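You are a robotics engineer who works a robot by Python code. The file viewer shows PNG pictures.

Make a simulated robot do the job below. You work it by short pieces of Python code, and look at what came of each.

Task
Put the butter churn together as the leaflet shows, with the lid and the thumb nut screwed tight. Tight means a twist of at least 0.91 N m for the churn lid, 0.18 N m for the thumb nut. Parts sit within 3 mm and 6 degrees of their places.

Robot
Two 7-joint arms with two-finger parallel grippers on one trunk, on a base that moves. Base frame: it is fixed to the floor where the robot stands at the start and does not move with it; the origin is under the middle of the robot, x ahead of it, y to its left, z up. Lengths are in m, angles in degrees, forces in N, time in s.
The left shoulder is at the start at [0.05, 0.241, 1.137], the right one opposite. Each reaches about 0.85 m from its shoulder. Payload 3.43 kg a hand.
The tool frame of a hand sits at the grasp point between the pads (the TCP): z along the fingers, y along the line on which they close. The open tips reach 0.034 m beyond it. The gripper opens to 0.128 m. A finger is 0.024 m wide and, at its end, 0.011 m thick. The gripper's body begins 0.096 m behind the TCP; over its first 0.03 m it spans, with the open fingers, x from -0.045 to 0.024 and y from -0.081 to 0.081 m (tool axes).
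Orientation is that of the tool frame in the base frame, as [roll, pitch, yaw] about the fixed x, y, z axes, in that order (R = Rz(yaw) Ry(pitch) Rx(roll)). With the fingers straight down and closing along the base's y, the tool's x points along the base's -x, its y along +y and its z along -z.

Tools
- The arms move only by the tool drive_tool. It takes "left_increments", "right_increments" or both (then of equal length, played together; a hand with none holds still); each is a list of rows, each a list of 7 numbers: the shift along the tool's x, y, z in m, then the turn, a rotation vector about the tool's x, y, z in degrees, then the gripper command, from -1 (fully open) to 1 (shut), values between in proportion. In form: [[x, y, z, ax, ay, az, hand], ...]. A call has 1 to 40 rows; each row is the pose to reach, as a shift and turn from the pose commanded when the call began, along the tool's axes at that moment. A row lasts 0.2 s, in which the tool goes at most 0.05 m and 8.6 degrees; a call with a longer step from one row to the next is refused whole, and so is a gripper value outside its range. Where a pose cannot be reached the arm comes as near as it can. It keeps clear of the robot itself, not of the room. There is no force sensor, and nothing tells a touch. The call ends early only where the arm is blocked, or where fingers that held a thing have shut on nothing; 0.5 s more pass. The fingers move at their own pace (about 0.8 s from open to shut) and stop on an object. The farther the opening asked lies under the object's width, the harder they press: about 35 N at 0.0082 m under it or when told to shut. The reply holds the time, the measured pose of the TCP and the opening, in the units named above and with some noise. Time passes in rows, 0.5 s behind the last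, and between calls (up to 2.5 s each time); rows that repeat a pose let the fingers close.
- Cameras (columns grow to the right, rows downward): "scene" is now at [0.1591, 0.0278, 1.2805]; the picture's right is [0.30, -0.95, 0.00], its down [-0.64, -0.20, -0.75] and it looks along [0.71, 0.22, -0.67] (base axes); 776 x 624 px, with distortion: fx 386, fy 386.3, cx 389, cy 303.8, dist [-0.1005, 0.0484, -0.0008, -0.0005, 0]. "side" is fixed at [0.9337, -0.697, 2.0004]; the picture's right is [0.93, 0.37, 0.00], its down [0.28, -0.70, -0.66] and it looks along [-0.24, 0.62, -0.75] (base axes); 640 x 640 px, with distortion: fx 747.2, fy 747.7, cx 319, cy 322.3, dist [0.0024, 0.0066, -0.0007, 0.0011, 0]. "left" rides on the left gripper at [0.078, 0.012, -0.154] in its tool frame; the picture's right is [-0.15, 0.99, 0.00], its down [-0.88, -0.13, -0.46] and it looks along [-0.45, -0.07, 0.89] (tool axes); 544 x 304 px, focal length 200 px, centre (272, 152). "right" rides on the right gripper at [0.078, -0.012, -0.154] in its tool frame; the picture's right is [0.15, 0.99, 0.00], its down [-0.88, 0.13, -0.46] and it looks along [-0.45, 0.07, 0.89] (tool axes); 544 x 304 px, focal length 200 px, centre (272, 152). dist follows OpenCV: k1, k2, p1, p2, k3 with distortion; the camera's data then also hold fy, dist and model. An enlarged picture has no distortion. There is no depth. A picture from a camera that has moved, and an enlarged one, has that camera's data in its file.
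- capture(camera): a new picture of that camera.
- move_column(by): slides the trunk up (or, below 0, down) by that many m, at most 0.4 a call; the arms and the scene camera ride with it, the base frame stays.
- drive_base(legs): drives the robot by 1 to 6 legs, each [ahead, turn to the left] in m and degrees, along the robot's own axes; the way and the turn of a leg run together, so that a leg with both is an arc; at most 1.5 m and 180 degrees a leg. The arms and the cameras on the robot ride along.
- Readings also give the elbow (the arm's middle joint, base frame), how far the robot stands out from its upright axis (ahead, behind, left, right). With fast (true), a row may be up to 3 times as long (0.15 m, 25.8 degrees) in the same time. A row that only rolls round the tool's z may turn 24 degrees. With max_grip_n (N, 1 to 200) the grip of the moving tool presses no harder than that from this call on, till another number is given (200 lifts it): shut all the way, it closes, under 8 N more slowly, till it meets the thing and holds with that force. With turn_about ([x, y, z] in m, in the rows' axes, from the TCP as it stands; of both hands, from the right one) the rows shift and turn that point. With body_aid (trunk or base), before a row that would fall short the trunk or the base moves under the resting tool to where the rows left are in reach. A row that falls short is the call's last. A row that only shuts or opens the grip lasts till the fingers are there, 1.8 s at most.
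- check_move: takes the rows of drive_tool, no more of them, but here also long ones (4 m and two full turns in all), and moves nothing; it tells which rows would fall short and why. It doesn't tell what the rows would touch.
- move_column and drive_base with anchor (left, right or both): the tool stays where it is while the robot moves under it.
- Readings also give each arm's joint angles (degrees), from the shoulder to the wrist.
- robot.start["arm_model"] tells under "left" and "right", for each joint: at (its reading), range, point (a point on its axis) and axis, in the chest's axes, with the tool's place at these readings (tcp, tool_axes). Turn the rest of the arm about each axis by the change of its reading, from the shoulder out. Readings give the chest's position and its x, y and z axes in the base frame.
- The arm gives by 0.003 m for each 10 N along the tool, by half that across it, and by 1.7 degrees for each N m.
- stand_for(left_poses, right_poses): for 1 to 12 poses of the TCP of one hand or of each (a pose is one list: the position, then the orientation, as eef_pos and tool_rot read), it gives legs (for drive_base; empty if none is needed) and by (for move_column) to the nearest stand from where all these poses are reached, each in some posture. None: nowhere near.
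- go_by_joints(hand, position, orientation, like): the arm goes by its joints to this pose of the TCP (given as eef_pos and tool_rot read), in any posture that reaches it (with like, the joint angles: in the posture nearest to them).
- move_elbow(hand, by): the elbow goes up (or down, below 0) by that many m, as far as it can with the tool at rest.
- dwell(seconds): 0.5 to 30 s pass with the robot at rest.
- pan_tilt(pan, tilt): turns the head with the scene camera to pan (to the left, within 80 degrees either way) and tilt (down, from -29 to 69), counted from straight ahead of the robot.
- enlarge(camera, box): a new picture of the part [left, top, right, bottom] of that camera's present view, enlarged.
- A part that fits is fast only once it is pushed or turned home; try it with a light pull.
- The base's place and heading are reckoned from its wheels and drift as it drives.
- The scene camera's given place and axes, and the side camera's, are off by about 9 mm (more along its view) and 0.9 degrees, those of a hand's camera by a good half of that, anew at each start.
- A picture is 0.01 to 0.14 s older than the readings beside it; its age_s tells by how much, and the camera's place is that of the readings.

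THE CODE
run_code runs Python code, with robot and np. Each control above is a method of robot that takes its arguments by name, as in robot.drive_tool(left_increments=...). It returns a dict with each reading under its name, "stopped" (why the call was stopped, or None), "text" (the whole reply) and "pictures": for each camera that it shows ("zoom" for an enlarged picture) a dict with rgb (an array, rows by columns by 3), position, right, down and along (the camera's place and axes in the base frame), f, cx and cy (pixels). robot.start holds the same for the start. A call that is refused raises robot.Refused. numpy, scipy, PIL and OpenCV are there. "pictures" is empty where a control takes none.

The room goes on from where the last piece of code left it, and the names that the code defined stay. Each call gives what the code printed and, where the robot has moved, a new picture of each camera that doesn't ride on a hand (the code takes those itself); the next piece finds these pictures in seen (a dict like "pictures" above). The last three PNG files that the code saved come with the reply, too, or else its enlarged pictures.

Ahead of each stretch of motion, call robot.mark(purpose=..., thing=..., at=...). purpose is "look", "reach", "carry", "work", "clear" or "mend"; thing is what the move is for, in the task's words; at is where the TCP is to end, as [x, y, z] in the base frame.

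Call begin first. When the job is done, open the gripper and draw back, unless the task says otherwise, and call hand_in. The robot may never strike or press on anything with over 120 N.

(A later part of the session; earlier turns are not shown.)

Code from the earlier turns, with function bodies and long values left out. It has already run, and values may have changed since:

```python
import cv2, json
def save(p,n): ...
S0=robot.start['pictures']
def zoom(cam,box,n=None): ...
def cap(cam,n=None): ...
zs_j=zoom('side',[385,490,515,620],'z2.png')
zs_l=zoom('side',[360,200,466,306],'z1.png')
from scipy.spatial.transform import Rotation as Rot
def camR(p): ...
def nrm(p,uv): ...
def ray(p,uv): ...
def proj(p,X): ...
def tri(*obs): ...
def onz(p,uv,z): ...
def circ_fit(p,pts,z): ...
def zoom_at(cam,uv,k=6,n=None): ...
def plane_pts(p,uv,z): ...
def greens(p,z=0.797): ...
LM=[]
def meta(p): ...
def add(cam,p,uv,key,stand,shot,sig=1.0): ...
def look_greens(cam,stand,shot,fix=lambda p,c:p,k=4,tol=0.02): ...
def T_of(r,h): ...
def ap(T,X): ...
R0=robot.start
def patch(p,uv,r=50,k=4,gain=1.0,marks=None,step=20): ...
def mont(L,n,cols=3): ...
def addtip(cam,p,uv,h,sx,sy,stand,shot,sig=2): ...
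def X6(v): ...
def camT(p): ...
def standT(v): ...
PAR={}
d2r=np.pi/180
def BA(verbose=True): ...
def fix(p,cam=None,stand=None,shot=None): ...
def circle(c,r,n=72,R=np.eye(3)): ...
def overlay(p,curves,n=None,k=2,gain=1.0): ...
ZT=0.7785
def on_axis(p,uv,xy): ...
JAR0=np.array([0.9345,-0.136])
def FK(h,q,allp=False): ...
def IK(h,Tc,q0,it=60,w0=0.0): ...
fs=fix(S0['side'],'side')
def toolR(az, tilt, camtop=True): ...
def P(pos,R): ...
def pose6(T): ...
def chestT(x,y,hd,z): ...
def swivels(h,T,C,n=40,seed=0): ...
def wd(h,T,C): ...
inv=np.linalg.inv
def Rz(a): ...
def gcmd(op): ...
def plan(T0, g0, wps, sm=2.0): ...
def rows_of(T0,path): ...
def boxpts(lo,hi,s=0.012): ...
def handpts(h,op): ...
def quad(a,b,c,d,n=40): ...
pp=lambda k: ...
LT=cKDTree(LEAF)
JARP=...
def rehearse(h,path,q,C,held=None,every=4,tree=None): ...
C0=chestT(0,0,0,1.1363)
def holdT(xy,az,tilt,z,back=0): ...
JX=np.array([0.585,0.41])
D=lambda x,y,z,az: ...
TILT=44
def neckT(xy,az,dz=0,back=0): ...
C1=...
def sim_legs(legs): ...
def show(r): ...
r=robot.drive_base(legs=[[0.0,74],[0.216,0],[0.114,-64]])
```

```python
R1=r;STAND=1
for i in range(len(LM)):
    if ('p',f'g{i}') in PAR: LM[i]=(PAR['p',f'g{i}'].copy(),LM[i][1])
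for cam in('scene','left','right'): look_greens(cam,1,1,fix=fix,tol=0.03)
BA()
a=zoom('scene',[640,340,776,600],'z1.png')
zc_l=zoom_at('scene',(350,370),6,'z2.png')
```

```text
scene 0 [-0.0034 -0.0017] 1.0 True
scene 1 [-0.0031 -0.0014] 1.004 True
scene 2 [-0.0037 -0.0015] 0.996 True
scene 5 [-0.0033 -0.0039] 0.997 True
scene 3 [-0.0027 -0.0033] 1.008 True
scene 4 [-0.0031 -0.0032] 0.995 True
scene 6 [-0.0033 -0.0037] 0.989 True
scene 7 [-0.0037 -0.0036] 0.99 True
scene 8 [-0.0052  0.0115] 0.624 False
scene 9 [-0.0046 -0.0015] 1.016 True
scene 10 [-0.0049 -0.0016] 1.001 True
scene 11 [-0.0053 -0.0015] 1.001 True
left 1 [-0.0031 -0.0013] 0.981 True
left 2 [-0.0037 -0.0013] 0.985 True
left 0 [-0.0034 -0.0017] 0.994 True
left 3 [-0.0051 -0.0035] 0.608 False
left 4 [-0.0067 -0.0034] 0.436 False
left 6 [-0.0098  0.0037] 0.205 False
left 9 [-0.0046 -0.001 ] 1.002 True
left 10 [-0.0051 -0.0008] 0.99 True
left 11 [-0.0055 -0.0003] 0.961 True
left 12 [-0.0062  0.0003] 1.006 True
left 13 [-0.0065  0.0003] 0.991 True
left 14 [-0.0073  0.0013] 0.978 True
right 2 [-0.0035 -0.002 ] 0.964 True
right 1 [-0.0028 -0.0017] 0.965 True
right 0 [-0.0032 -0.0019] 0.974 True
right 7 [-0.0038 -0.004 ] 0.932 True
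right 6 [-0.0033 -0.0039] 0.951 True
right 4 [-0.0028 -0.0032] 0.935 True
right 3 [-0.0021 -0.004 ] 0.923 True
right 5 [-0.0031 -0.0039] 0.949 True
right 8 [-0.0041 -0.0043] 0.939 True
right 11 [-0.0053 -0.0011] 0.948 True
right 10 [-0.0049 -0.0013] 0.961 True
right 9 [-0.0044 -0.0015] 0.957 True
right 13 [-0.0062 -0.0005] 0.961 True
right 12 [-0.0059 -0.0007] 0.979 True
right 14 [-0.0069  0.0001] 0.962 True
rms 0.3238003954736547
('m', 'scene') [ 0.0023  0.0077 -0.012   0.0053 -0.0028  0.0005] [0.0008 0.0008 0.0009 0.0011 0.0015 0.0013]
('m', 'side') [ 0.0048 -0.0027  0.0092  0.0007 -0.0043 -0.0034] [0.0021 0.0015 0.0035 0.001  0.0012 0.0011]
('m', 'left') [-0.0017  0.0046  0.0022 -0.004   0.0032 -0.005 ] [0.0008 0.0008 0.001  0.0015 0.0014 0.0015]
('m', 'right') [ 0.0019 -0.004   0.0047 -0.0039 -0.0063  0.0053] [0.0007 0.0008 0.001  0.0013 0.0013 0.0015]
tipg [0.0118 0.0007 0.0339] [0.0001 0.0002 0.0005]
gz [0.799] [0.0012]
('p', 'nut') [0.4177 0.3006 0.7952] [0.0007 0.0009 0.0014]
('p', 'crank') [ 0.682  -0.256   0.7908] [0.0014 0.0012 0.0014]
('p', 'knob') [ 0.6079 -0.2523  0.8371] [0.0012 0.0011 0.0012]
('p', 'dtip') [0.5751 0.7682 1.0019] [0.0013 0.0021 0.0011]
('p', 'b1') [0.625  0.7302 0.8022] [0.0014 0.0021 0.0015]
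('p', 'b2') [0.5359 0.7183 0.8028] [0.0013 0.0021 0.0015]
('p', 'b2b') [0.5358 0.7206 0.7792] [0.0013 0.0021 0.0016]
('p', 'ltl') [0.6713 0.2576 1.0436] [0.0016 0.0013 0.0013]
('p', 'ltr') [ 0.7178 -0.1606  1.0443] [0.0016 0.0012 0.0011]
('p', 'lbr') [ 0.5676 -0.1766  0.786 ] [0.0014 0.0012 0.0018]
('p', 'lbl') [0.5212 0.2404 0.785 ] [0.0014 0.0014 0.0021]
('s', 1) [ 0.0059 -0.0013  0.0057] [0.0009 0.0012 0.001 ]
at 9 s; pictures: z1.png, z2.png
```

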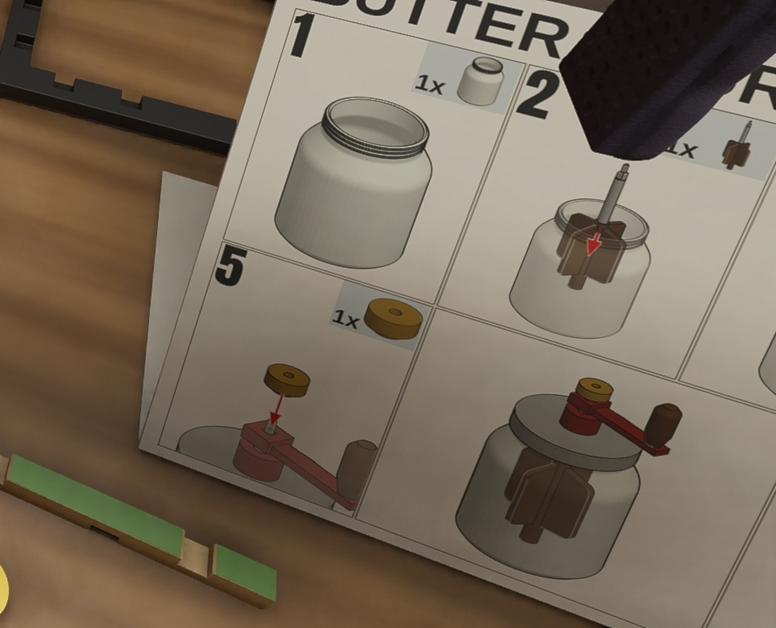

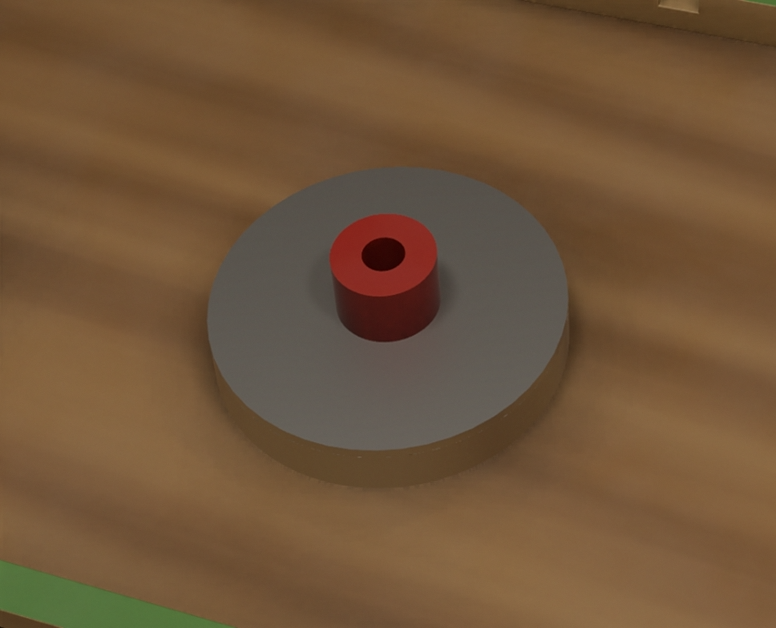

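```python
ZT=0.7792
add('side',zs_l,(297,255),'lid',0,0,1);add('scene',zc_l,(383.5,254),'lid',1,1,1);BA(False);print(pp('lid'))
SW=lambda:standT(PAR['s',STAND])
def chest_of(r): return P(r['chest position'],np.array(r['chest axes']).T)
print(np.array(R1['chest axes']))
CMD={};GR={'left':-1.,'right':-1.};LAST=R1;LOG=[]
for h in('left','right'):
    T=T_of(R1,h);F=chest_of(R1)@FK(h,R1[h+'_joint angles']);c=cap(h)
    pc=c['position']-T[:3,:3]@[0.078,0.012 if h=='left' else -0.012,-0.154]
    print(T[:3,3],F[:3,3],pc);CMD[h]=P((T[:3,3]+pc)/2,toolR(9.05,90,False))
W=lambda h:SW()@CMD[h]
def status(r,h):
    T=T_of(r,h);Tw=SW()@T;Tc=W(h)
    print(h,'cmd',Tc[:3,3],'meas-cmd mm',((Tw[:3,3]-Tc[:3,3])*1e3).round(1),'rot(world) deg',Rot.from_matrix(Tw[:3,:3]@Tc[:3,:3].T).as_rotvec(degrees=True).round(2),'open',r[h+'_opening'],'q',r[h+'_joint angles'],'elbow',np.round(r[h+'_elbow'],2),'chestz',r['chest position'][2])
def args_of(paths):
    n=max(len(p) for p in paths.values())
    return {h+'_increments':rows_of(W(h),list(p)+[p[-1]]*(n-len(p))) for h,p in paths.items()}
def chk(**paths): print('rows',{h:len(p) for h,p in paths.items()},robot.check_move(**args_of(paths))['text'])
def go(left=None,right=None,quiet=False,**kw):
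    global LAST
    paths={h:p for h,p in(('left',left),('right',right)) if p}
    r=robot.drive_tool(**args_of(paths),**kw);LAST=r
    for h,p in paths.items(): CMD[h]=inv(SW())@p[-1][0];GR[h]=p[-1][1]
    LOG.append(({h:CMD[h].copy() for h in CMD},{k:v for k,v in r.items() if k!='pictures'}))
    if r['stopped']: print('STOPPED',r['text'])
    if not quiet or r['stopped']:
        for h in paths: status(r,h)
    if r['stopped']: raise RuntimeError('stopped')
    return r
def pl(h,wps,sm=2.0): return plan(W(h),GR[h],wps,sm)
def CW(): return SW()@chest_of(LAST)
fj=fix(zs_j,'side');print(circ_fit(fj,[(92,440),(130,525),(200,587),(290,611),(380,594),(440,552)],ZT+0.004),circ_fit(fj,[(246,390),(337,394),(292,349),(291,435)],0.8057))
JAR0=np.array([0.934,-0.136]);TILT=50
def neckT(xy,az,dz=0,back=0):
    R=toolR(az,TILT);return P(np.r_[xy,0.932+dz]+Rz(az)@[0.002,0,0]-R@[-0.012,0,0.034+back],R)
mid=P([0.65,0.07,1.19],Rot.from_rotvec(Rz(-10)@[0,-22,0],degrees=True).as_matrix()@toolR(-88,90,False))
p1=pl('right',[(mid,),(neckT(JAR0,-10,dz=0.12,back=0.06),),(neckT(JAR0,-10,dz=0.035,back=0.01),None,0.03)],3)
rehearse('right',p1,LAST['right_joint angles'],CW());chk(right=p1)
```

```text
rms 0.3214295756753106
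[0.6461 0.5892 0.8188]
[[ 0.9874  0.1583  0.0003]
 [-0.1583  0.9874 -0.0004]
 [-0.0004  0.0003  1.    ]]
[0.3743 0.5679 1.2299] [0.3743 0.5678 1.2313] [0.3755 0.5684 1.2309]
[0.4412 0.2946 1.2223] [0.4412 0.2948 1.2228] [0.4428 0.2952 1.2214]
(array([ 0.9331, -0.136 ,  0.0654]), np.float64(0.0005629575481337218)) (array([ 0.9339, -0.1362,  0.0151]), np.float64(9.007288661134344e-05))
0 [0.449 0.293 1.221] [116.  17. -68. 102. -57. 111. -83.] err 0.0000 arm 0.301 hand 0.249 zmin 1.187 elbow [0.51 0.02 1.34] 
4 [0.503 0.233 1.213] [117.  31. -71. 108. -63. 109. -68.] err 0.0000 arm 0.304 hand 0.199 zmin 1.172 elbow [ 0.49 -0.05  1.33] 
8 [0.568 0.162 1.203] [117.  45. -76. 111. -72. 108. -52.] err 0.0000 arm 0.310 hand 0.149 zmin 1.153 elbow [ 0.47 -0.12  1.31] 
12 [0.632 0.09  1.193] [117.  53. -81. 109. -84. 107. -37.] err 0.0000 arm 0.315 hand 0.138 zmin 1.135 elbow [ 0.45 -0.16  1.29] 
16 [0.702 0.026 1.177] [113.  60. -83. 102. -94.  99. -21.] err 0.0000 arm 0.293 hand 0.082 zmin 1.114 elbow [ 0.43 -0.18  1.27] 
20 [ 0.774 -0.034  1.159] [ 108.   63.  -84.   91. -101.   87.   -4.] err 0.0000 arm 0.260 hand 0.072 zmin 1.100 elbow [ 0.42 -0.19  1.25] 
24 [ 0.846 -0.094  1.141] [ 103.   61.  -84.   75. -107.   75.   17.] err 0.0000 arm 0.222 hand 0.142 zmin 1.096 elbow [ 0.44 -0.18  1.24] 
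28 [ 0.899 -0.13   1.08 ] [  95.   56.  -85.   62. -110.   63.   28.] err 0.0000 arm 0.159 hand 0.111 zmin 1.046 elbow [ 0.46 -0.16  1.21] 
32 [ 0.917 -0.133  1.008] [  87.   53.  -86.   55. -109.   54.   27.] err 0.0000 arm 0.095 hand 0.079 zmin 0.975 elbow [ 0.47 -0.15  1.19] 
rows {'right': 33} right hand would fall short: row 25 (row 25: the arm is stretched; short by 0.017 m and 240.0 degrees; another posture of the arm reaches the last pose; with body_aid the robot looks for a place from which the rows are in reach)
at 9 s; pictures: scene, side
```

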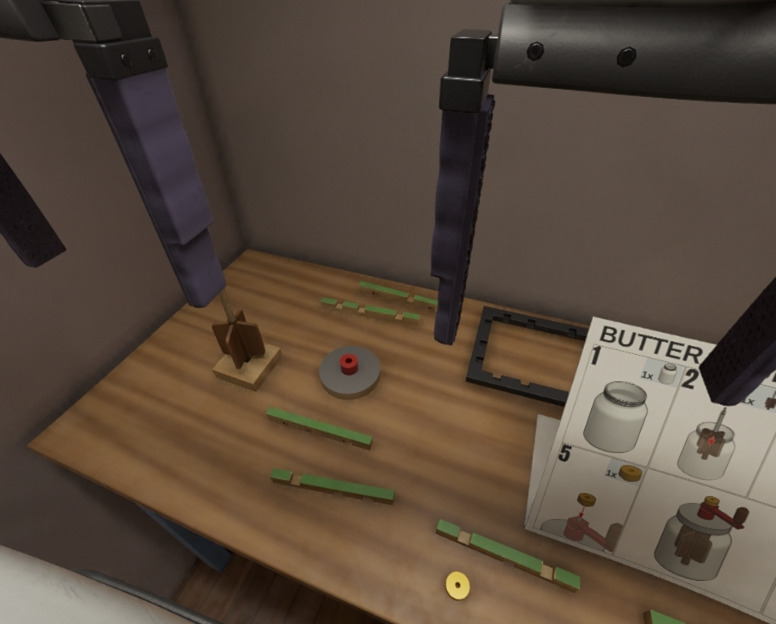

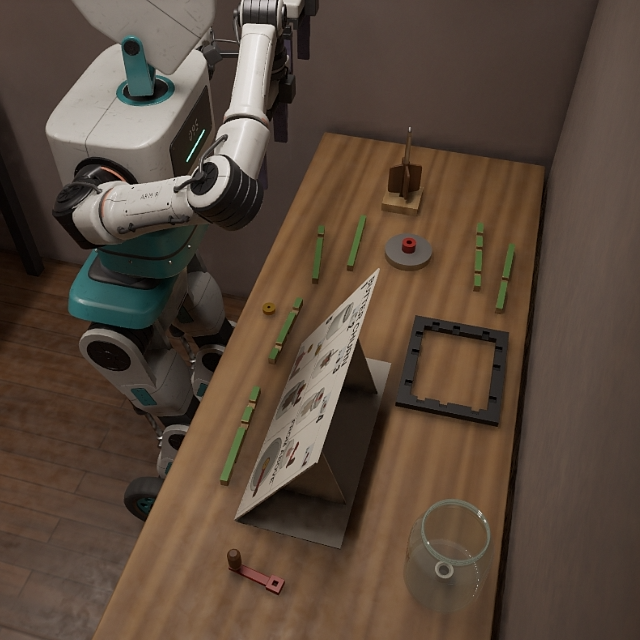

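```python
def rows_of(T0,path):
    out=[];prev=np.zeros(3)
    for T,g in path:
        Dm=inv(T0)@T;v=Rot.from_matrix(Dm[:3,:3]).as_rotvec(degrees=True);n=np.linalg.norm(v)
        if n>1e-6:
            v2=v*(1-360/n)
            if np.linalg.norm(v2-prev)<np.linalg.norm(v-prev): v=v2
        prev=v;out.append([*map(float,Dm[:3,3]),*map(float,v),float(g)])
    return out
A=np.array(rows_of(W('right'),p1));print(np.linalg.norm(np.diff(A[:,3:6],axis=0),axis=1).round(1))
chk(right=p1)
```

```text
[4.  6.6 7.8 7.8 7.8 7.8 7.8 7.8 7.8 7.8 7.8 7.8 7.8 7.8 8.  8.1 8.1 8.1 8.1 8.1 8.2 8.2 8.2 8.3 8.2 6.1 3.3 0.7 0.  0.  0.  0. ]
rows {'right': 33} every row is in reach
at 9 s; pictures: scene, side
```

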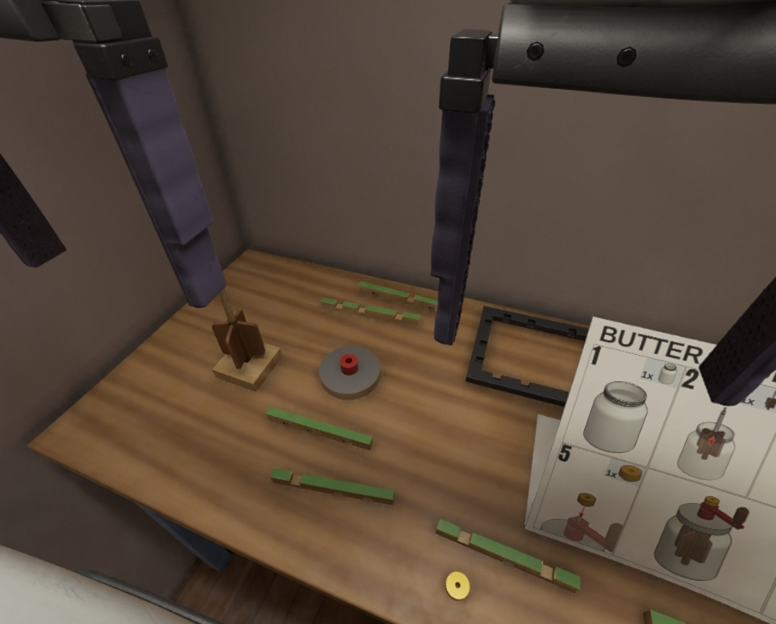

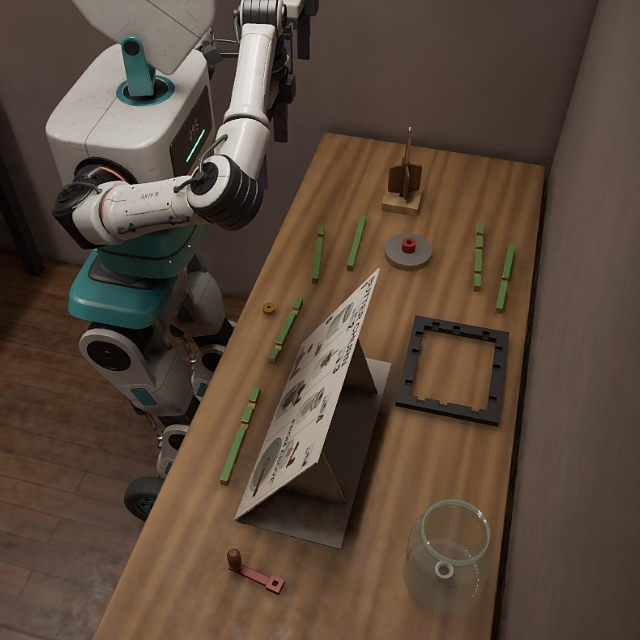

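```python
def mark(purpose,thing,T): robot.mark(purpose=purpose,thing=thing,at=[float(round(v,4)) for v in (inv(SW())@T)[:3,3]])
mark('reach','butter churn jar',neckT(JAR0,-10))
r=go(right=p1)
hr=zoom('right',[122,20,422,230]);hr['cam']='right'
jarC=lambda xy:[circle([*xy,z],rr) for z,rr in[(0.9495,0.05),(0.8057,0.0151),(0.783,0.0655),(0.93,0.05)]]
overlay(fix(hr),jarC(JAR0),'z1.png')
sj=zoom('side',[370,440,540,610]);sj['cam']='side'
def tipsW(h,op=None):
    op=LAST[h+'_opening'] if op is None else op
    return ap(W(h),[[sx*0.0118,sy*(op/2+0.0007),0.034] for sx in(1,-1) for sy in(1,-1)])
overlay(fix(sj),[tipsW('right')],'z2.png',gain=1.5)
```

```text
right cmd [ 0.9172 -0.133   1.0084] meas-cmd mm [-0.7  1.8 -0.4] rot(world) deg [ 0.21 -0.14 -0.08] open 0.1277 q [94.8, 52.6, -101.5, 55.5, -101.5, 48.8, 29.5] elbow [ 0.46 -0.15  1.21] chestz 1.1972
at 16 s; pictures: scene, side, z1.png, z2.png
```

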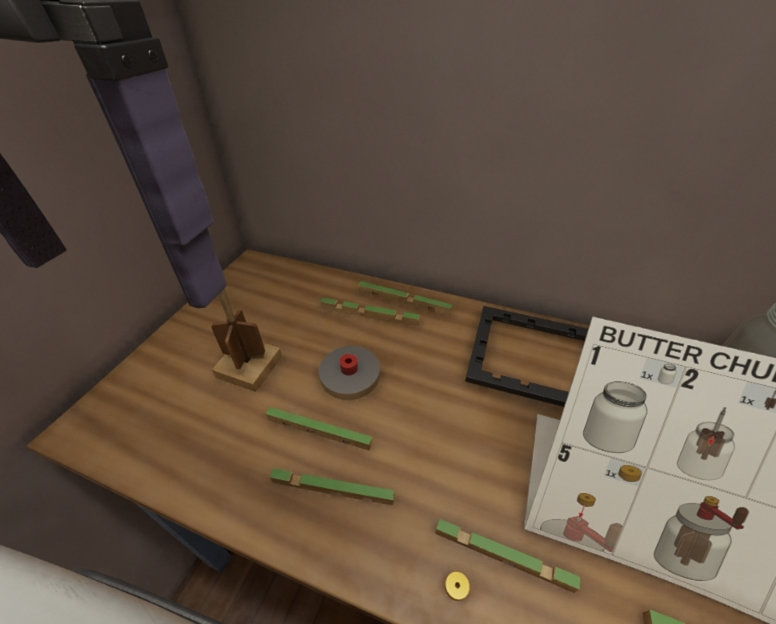

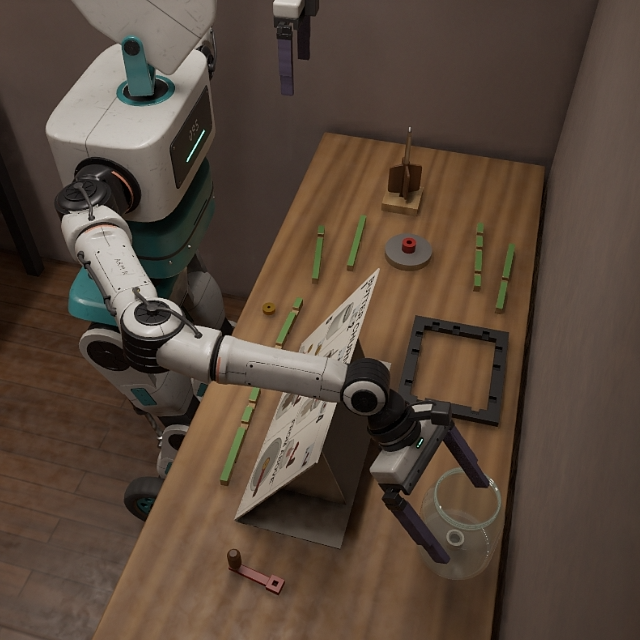

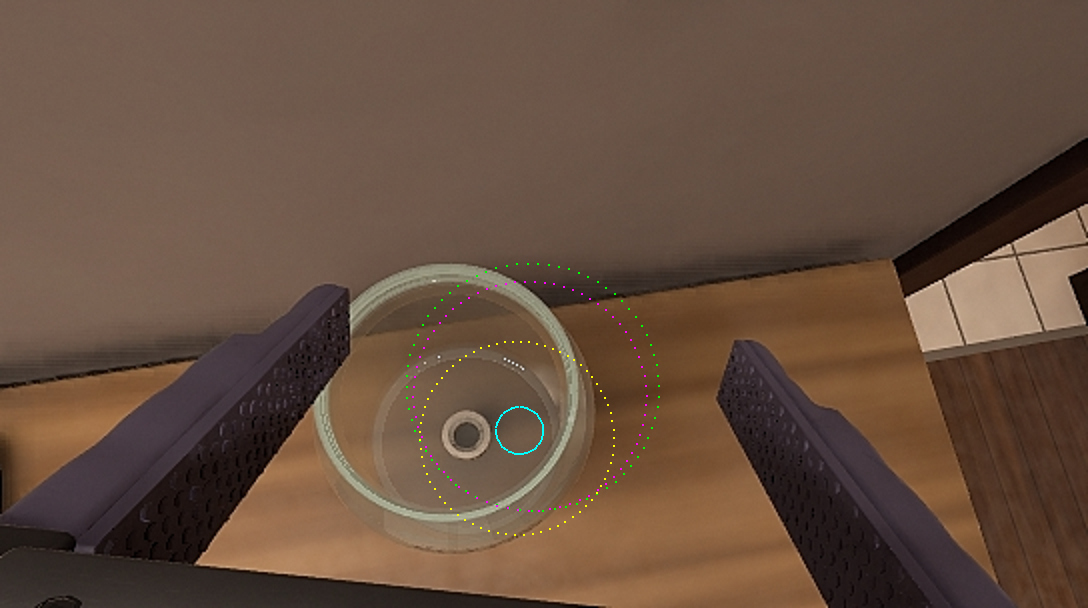

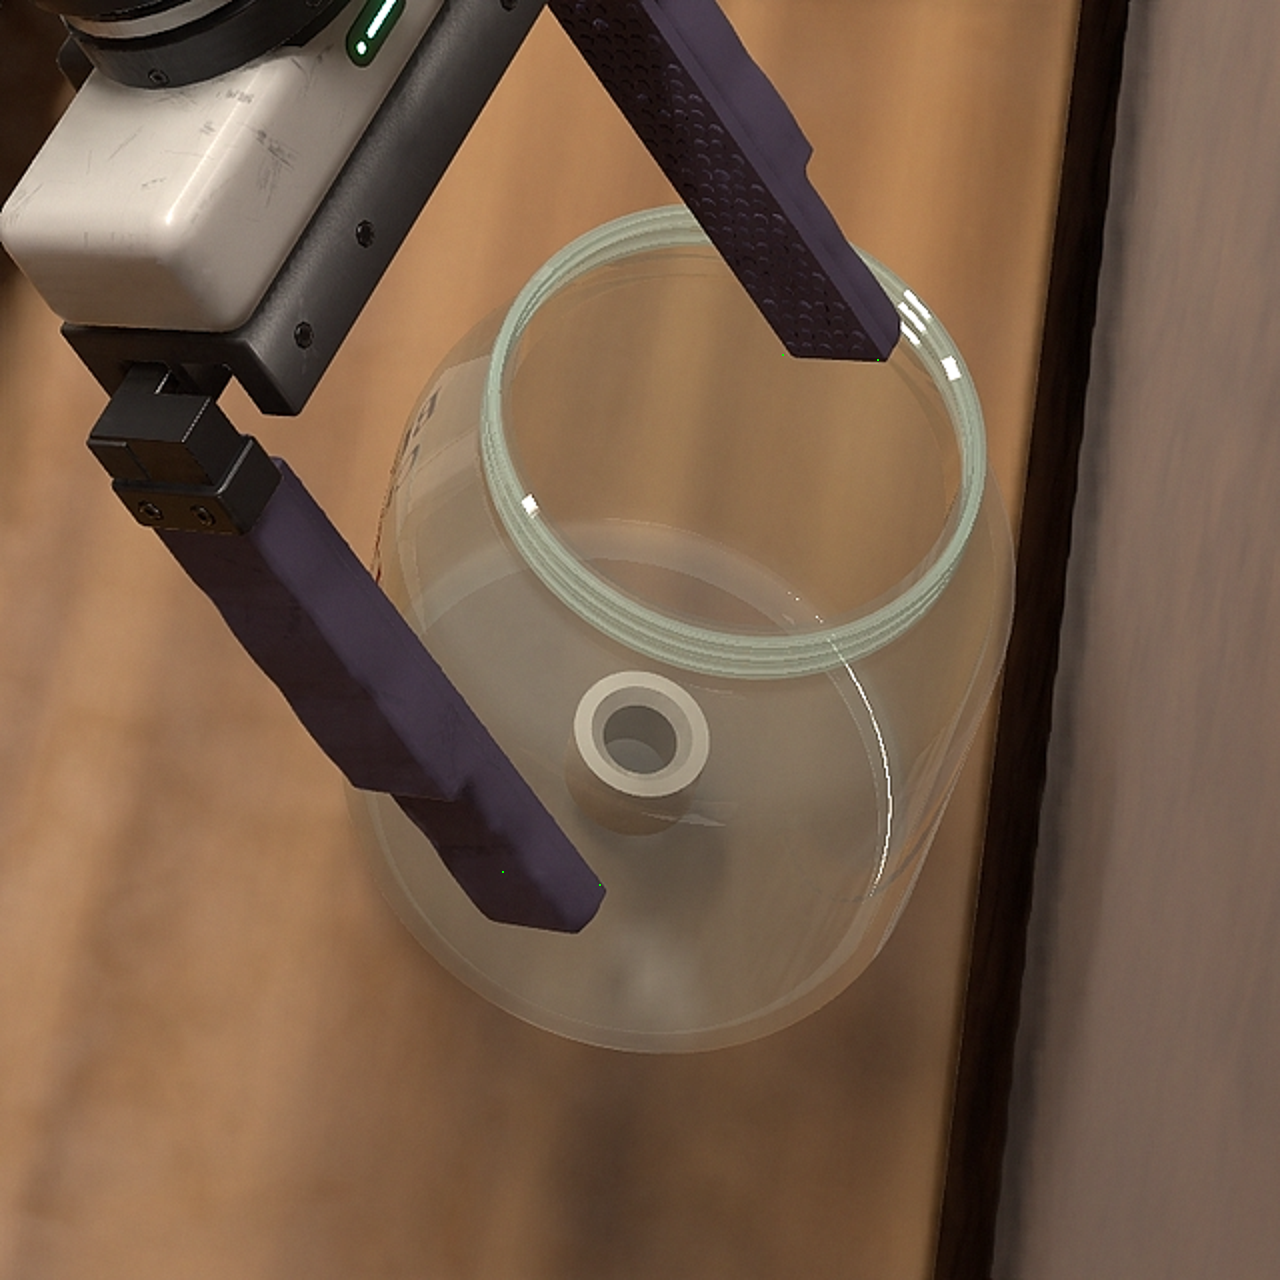

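```python
hz=zoom_at('right',proj(fix(cap('right'),'right'),[0.938,-0.10,0.8057]),6)
mont([patch(hz,(272,152),110,3),patch(sj,(321,367),55,6)],'z1.png')
X,e=tri((fix(hr),(466/2-.5,434/2-.5)),(fix(sj),(642/2-.5,734/2-.5)));print(X,e,onz(fix(sj),(320.5,366.5),0.8057),onz(fix(hr),(232.5,216.5),0.8057))
hz2=zoom_at('right',proj(fix(cap('right'),'right'),[0.938,-0.10,0.95]),2.6)
overlay(fix(hz2),jarC(X[:2]),'z2.png')
d=np.abs(seen['side']['rgb'].astype(int)-S0['side']['rgb']).max(2);save(np.clip(d*5,0,255),'z3.png')
```

```text
[ 0.9315 -0.1026  0.8569] [0.0045 0.0045] [ 0.9358 -0.0747  0.8057] [ 0.9338 -0.1016  0.8057]
at 16 s; pictures: z1.png, z2.png, z3.png
```

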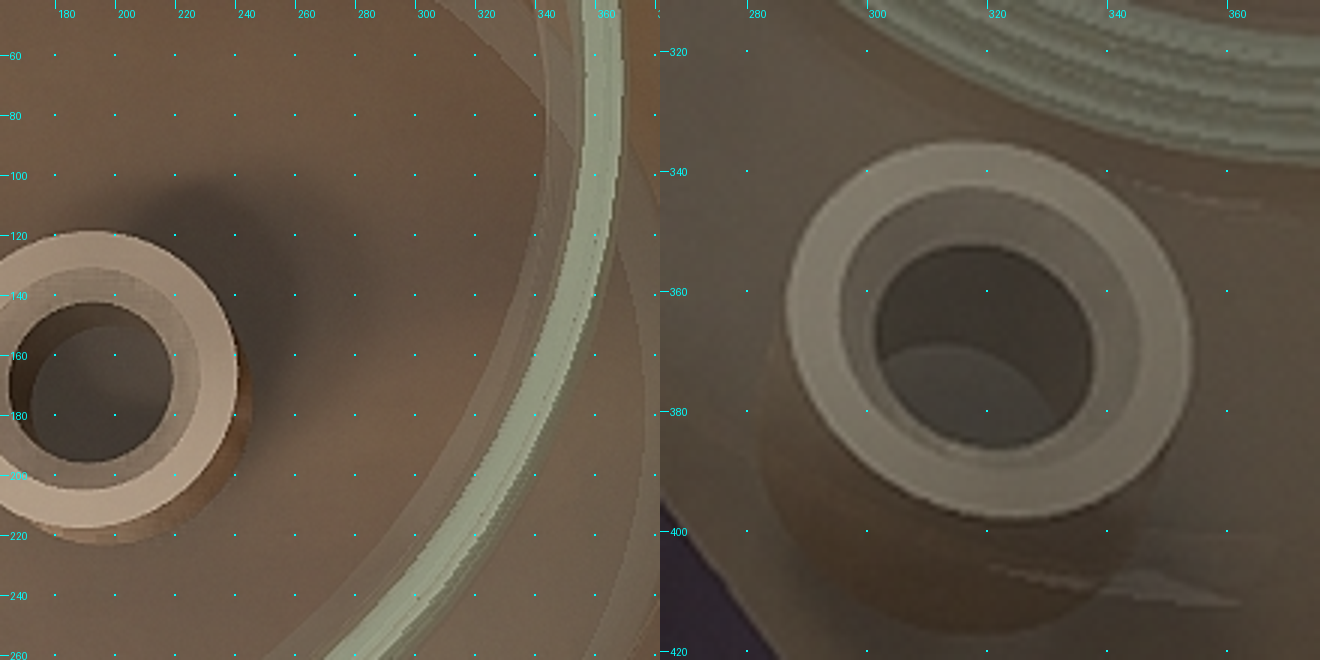

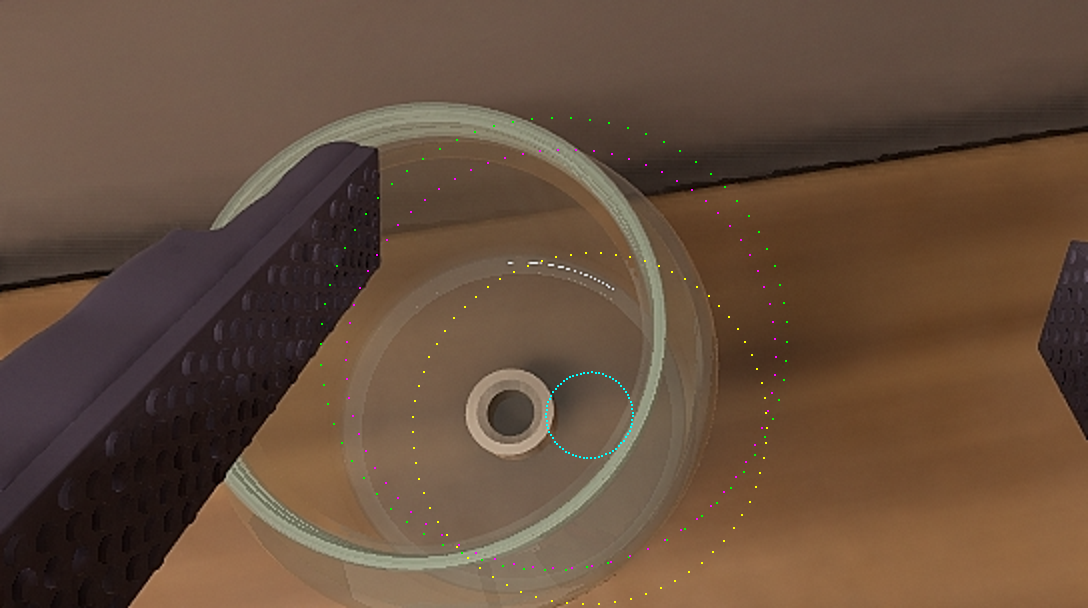

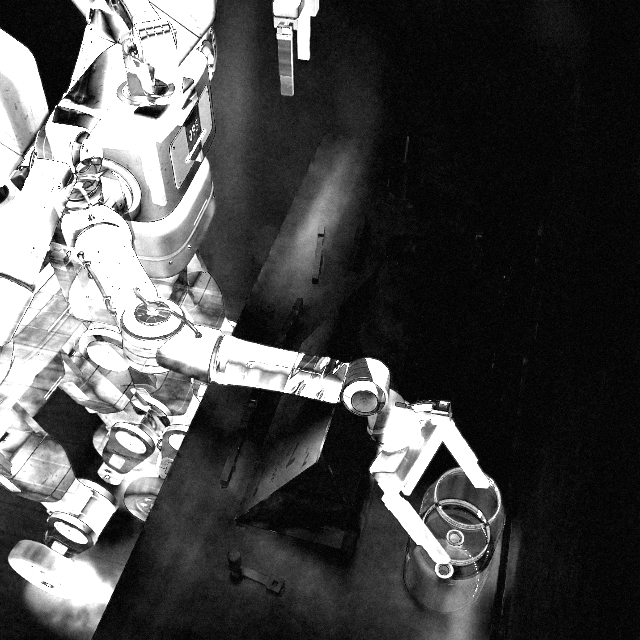

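```python
hz3=zoom_at('right',proj(fix(cap('right'),'right'),[0.935,-0.075,0.9]),2.4);sj2=zoom('side',[370,440,540,610]);sj2['cam']='side'
print('side diff',np.abs(cv2.GaussianBlur(sj2['rgb'].astype(np.float32)-sj['rgb'],(0,0),1.5)).max())
X,e=tri((fix(hz),(190,168)),(fix(sj),(320.4,366.5)));print(X,e,onz(fix(hz),(190,168),0.8057))
JAR0=X[:2].copy()
overlay(fix(hz3),jarC(JAR0),'z1.png');overlay(fix(sj2),jarC(JAR0),'z2.png',gain=1.5)
```

```text
side diff 1.5968077
[ 0.935  -0.0744  0.8044] [0.0008 0.0008] [ 0.934  -0.0748  0.8057]
at 16 s; pictures: z1.png, z2.png
```

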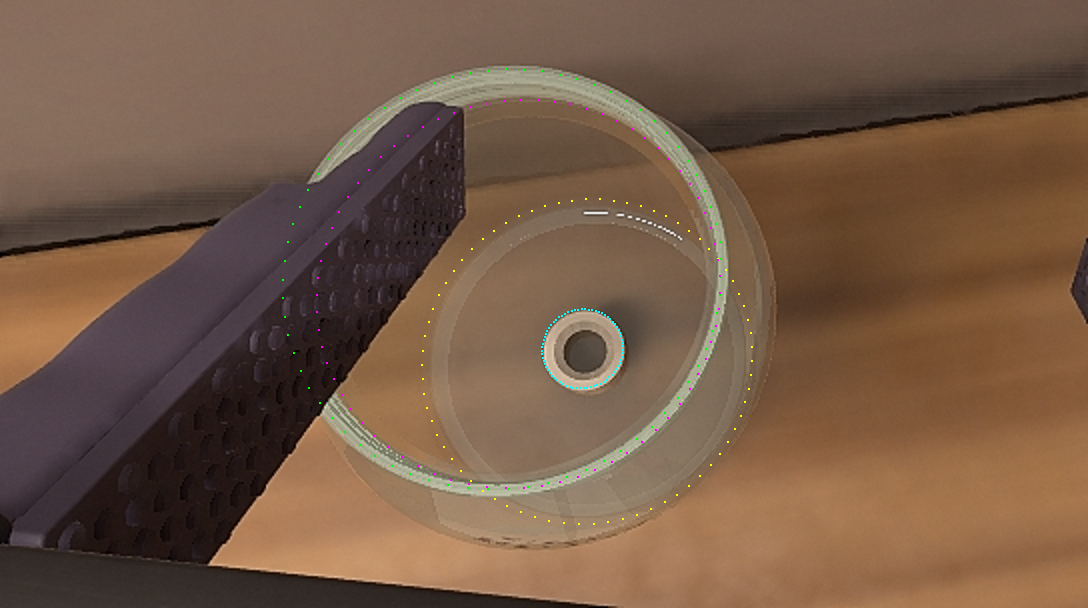

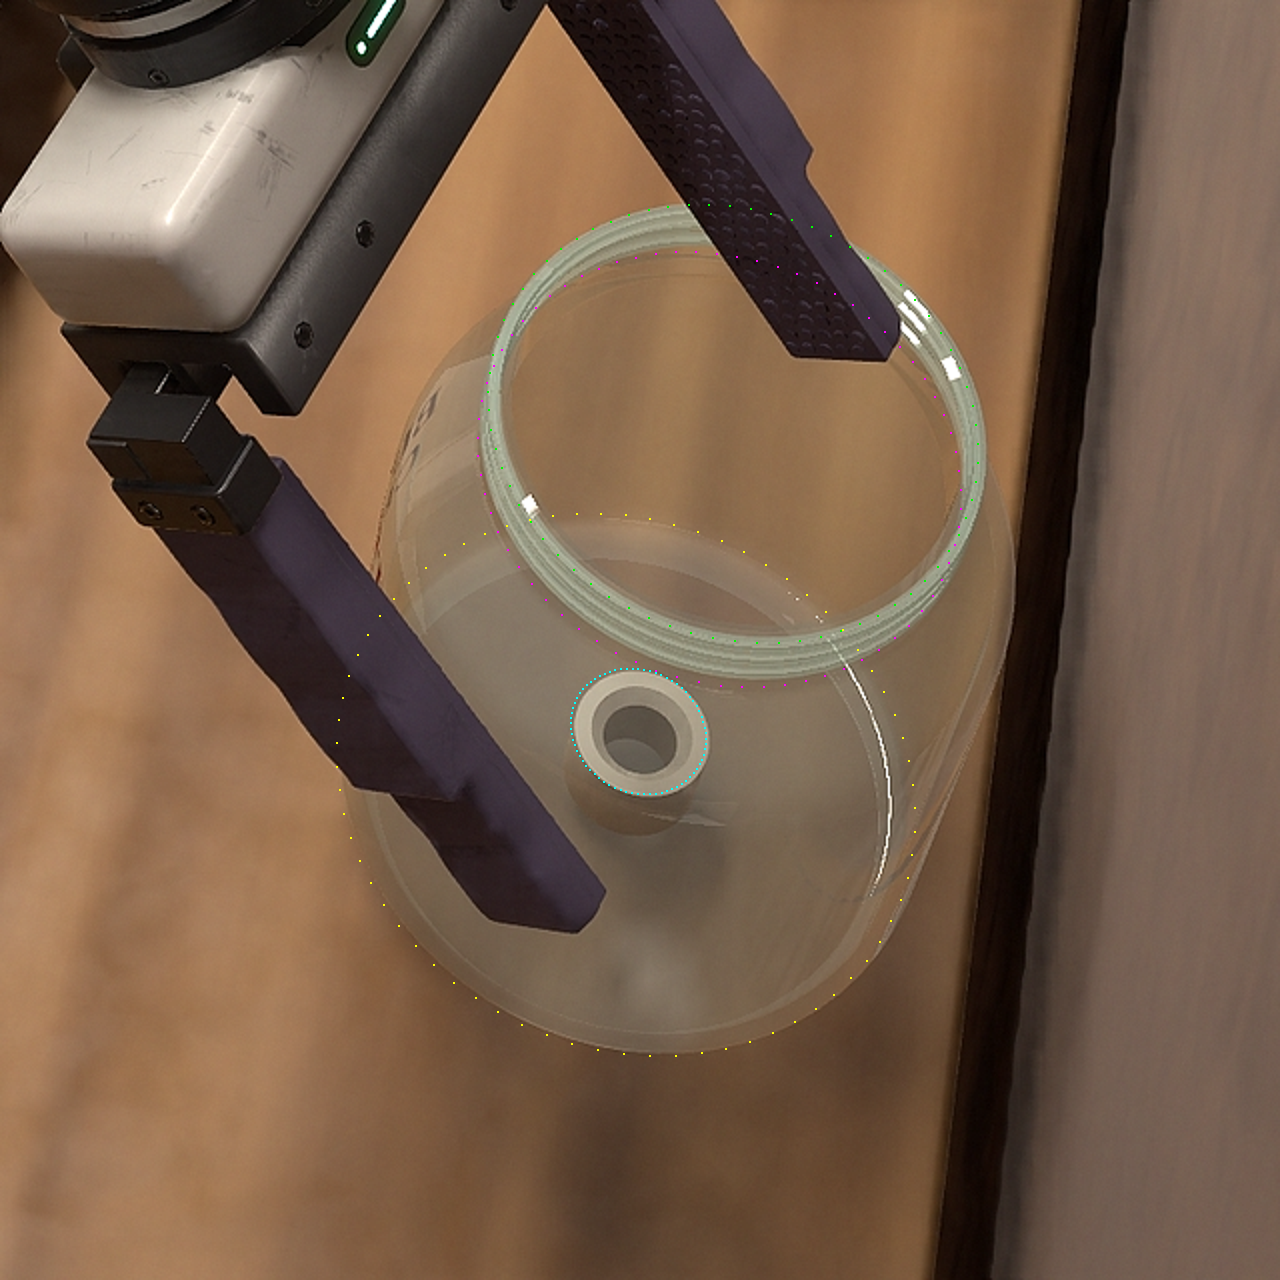

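```python
JG=JAR0+[-0.0005,-0.001]
p=pl('right',[(neckT(JG,-10,dz=0.036,back=0.004),None,0.025),(neckT(JG,-10),None,0.012)],1.5)
rehearse('right',p,LAST['right_joint angles'],CW(),every=2)
mark('reach','butter churn jar',neckT(JG,-10))
r=go(right=p+[(p[-1][0],1.0)])
hz3=zoom_at('right',proj(fix(cap('right'),'right'),[0.935,-0.075,0.95]),2.0)
overlay(fix(hz3),jarC(JAR0),'z1.png')
sj2=zoom('side',[370,420,540,590],'z2.png')
```

```text
0 [ 0.918 -0.126  1.008] [  95.   52. -102.   56. -102.   49.   31.] err 0.0001 arm 0.099 hand 0.078 zmin 0.974 elbow [ 0.47 -0.15  1.21] 
2 [ 0.921 -0.086  1.005] [  95.   49. -103.   59. -106.   50.   38.] err 0.0000 arm 0.097 hand 0.077 zmin 0.972 elbow [ 0.48 -0.13  1.21] 
4 [ 0.922 -0.073  0.989] [  94.   48. -104.   59. -107.   49.   40.] err 0.0001 arm 0.084 hand 0.072 zmin 0.956 elbow [ 0.49 -0.13  1.21] 
6 [ 0.924 -0.074  0.969] [  92.   47. -104.   58. -108.   47.   41.] err 0.0001 arm 0.066 hand 0.067 zmin 0.936 elbow [ 0.49 -0.13  1.2 ] 
7 [ 0.924 -0.074  0.966] [  91.   47. -104.   57. -108.   46.   41.] err 0.0000 arm 0.063 hand 0.066 zmin 0.932 elbow [ 0.49 -0.12  1.2 ] 
right cmd [ 0.924  -0.0736  0.9658] meas-cmd mm [ 0.2  3.6 -0.5] rot(world) deg [ 0.36 -0.17  0.05] open 0.1 q [90.8, 47.1, -102.6, 57.6, -108.2, 46.5, 41.3] elbow [ 0.48 -0.13  1.19] chestz 1.1972
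at 19 s; pictures: scene, side, z1.png, z2.png
```

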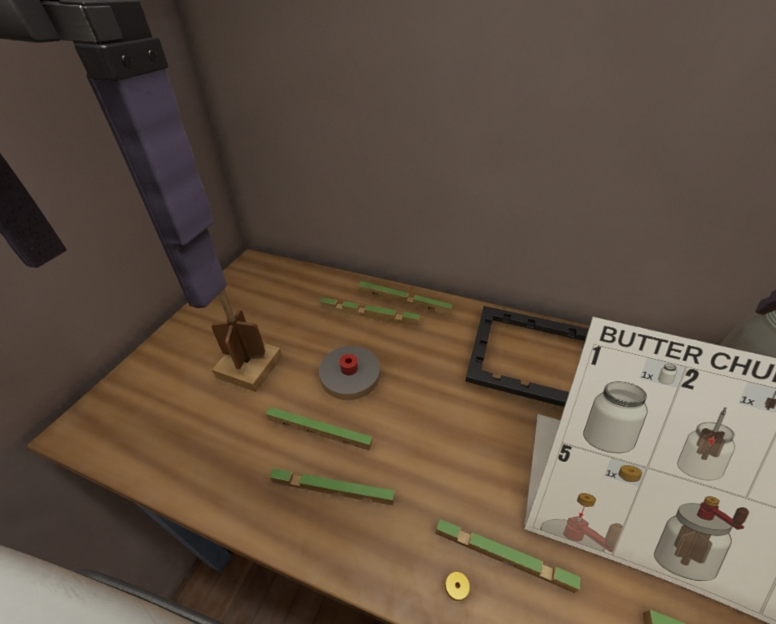

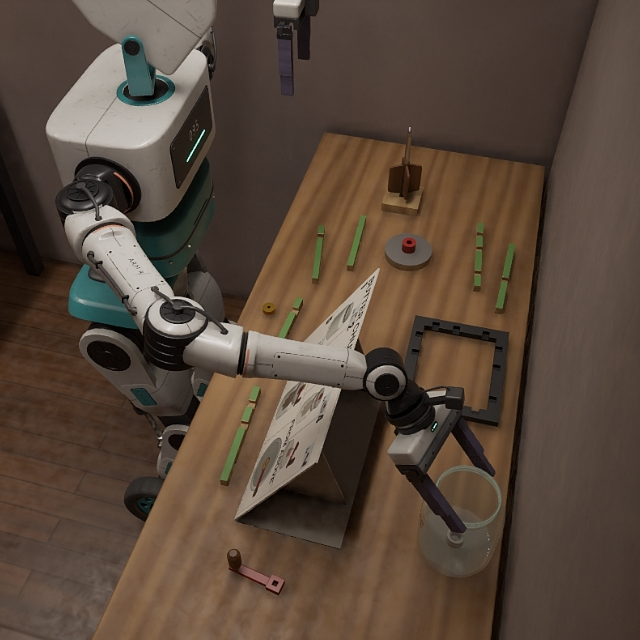

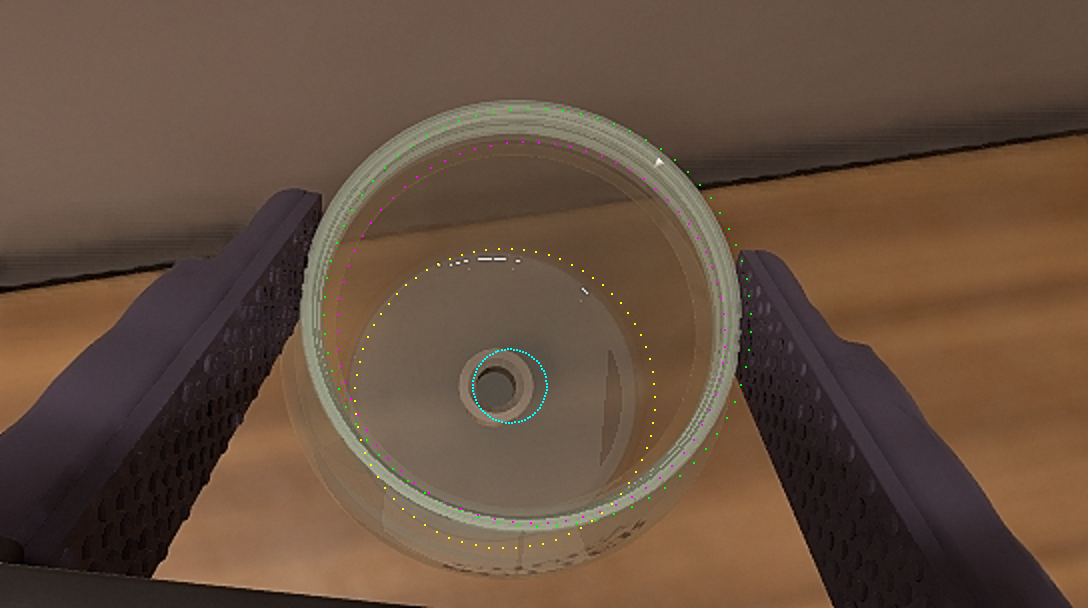

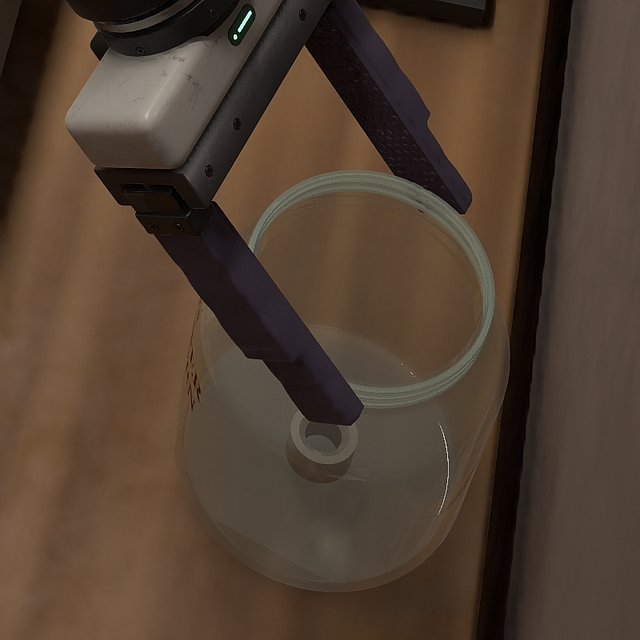

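```python
JX=np.array([0.585,0.405])
mark('carry','butter churn jar',neckT(JX,30))
p=pl('right',[(neckT(JG+[-0.002,0.002],-10,dz=0.035),None,0.01)],2)
r=go(right=p)
hz4=zoom_at('right',proj(fix(cap('right'),'right'),[0.935,-0.075,0.985]),2.0)
overlay(fix(hz4),[c+[0,0,0.033] for c in jarC(JAR0+[-0.002,0.002])],'z1.png')
sj2=zoom('side',[370,420,540,590]);overlay(fix(sj2,'side'),[c+[0,0,0.033] for c in jarC(JAR0+[-0.002,0.002])],'z2.png',gain=1.5)
```

```text
right cmd [ 0.922  -0.0716  1.0008] meas-cmd mm [-0.9  0.5 -0.7] rot(world) deg [ 0.28  0.25 -0.18] open 0.1 q [94.4, 48.1, -101.5, 59.6, -107.6, 51.3, 40.2] elbow [ 0.48 -0.13  1.21] chestz 1.1962
at 22 s; pictures: scene, side, z1.png, z2.png
```

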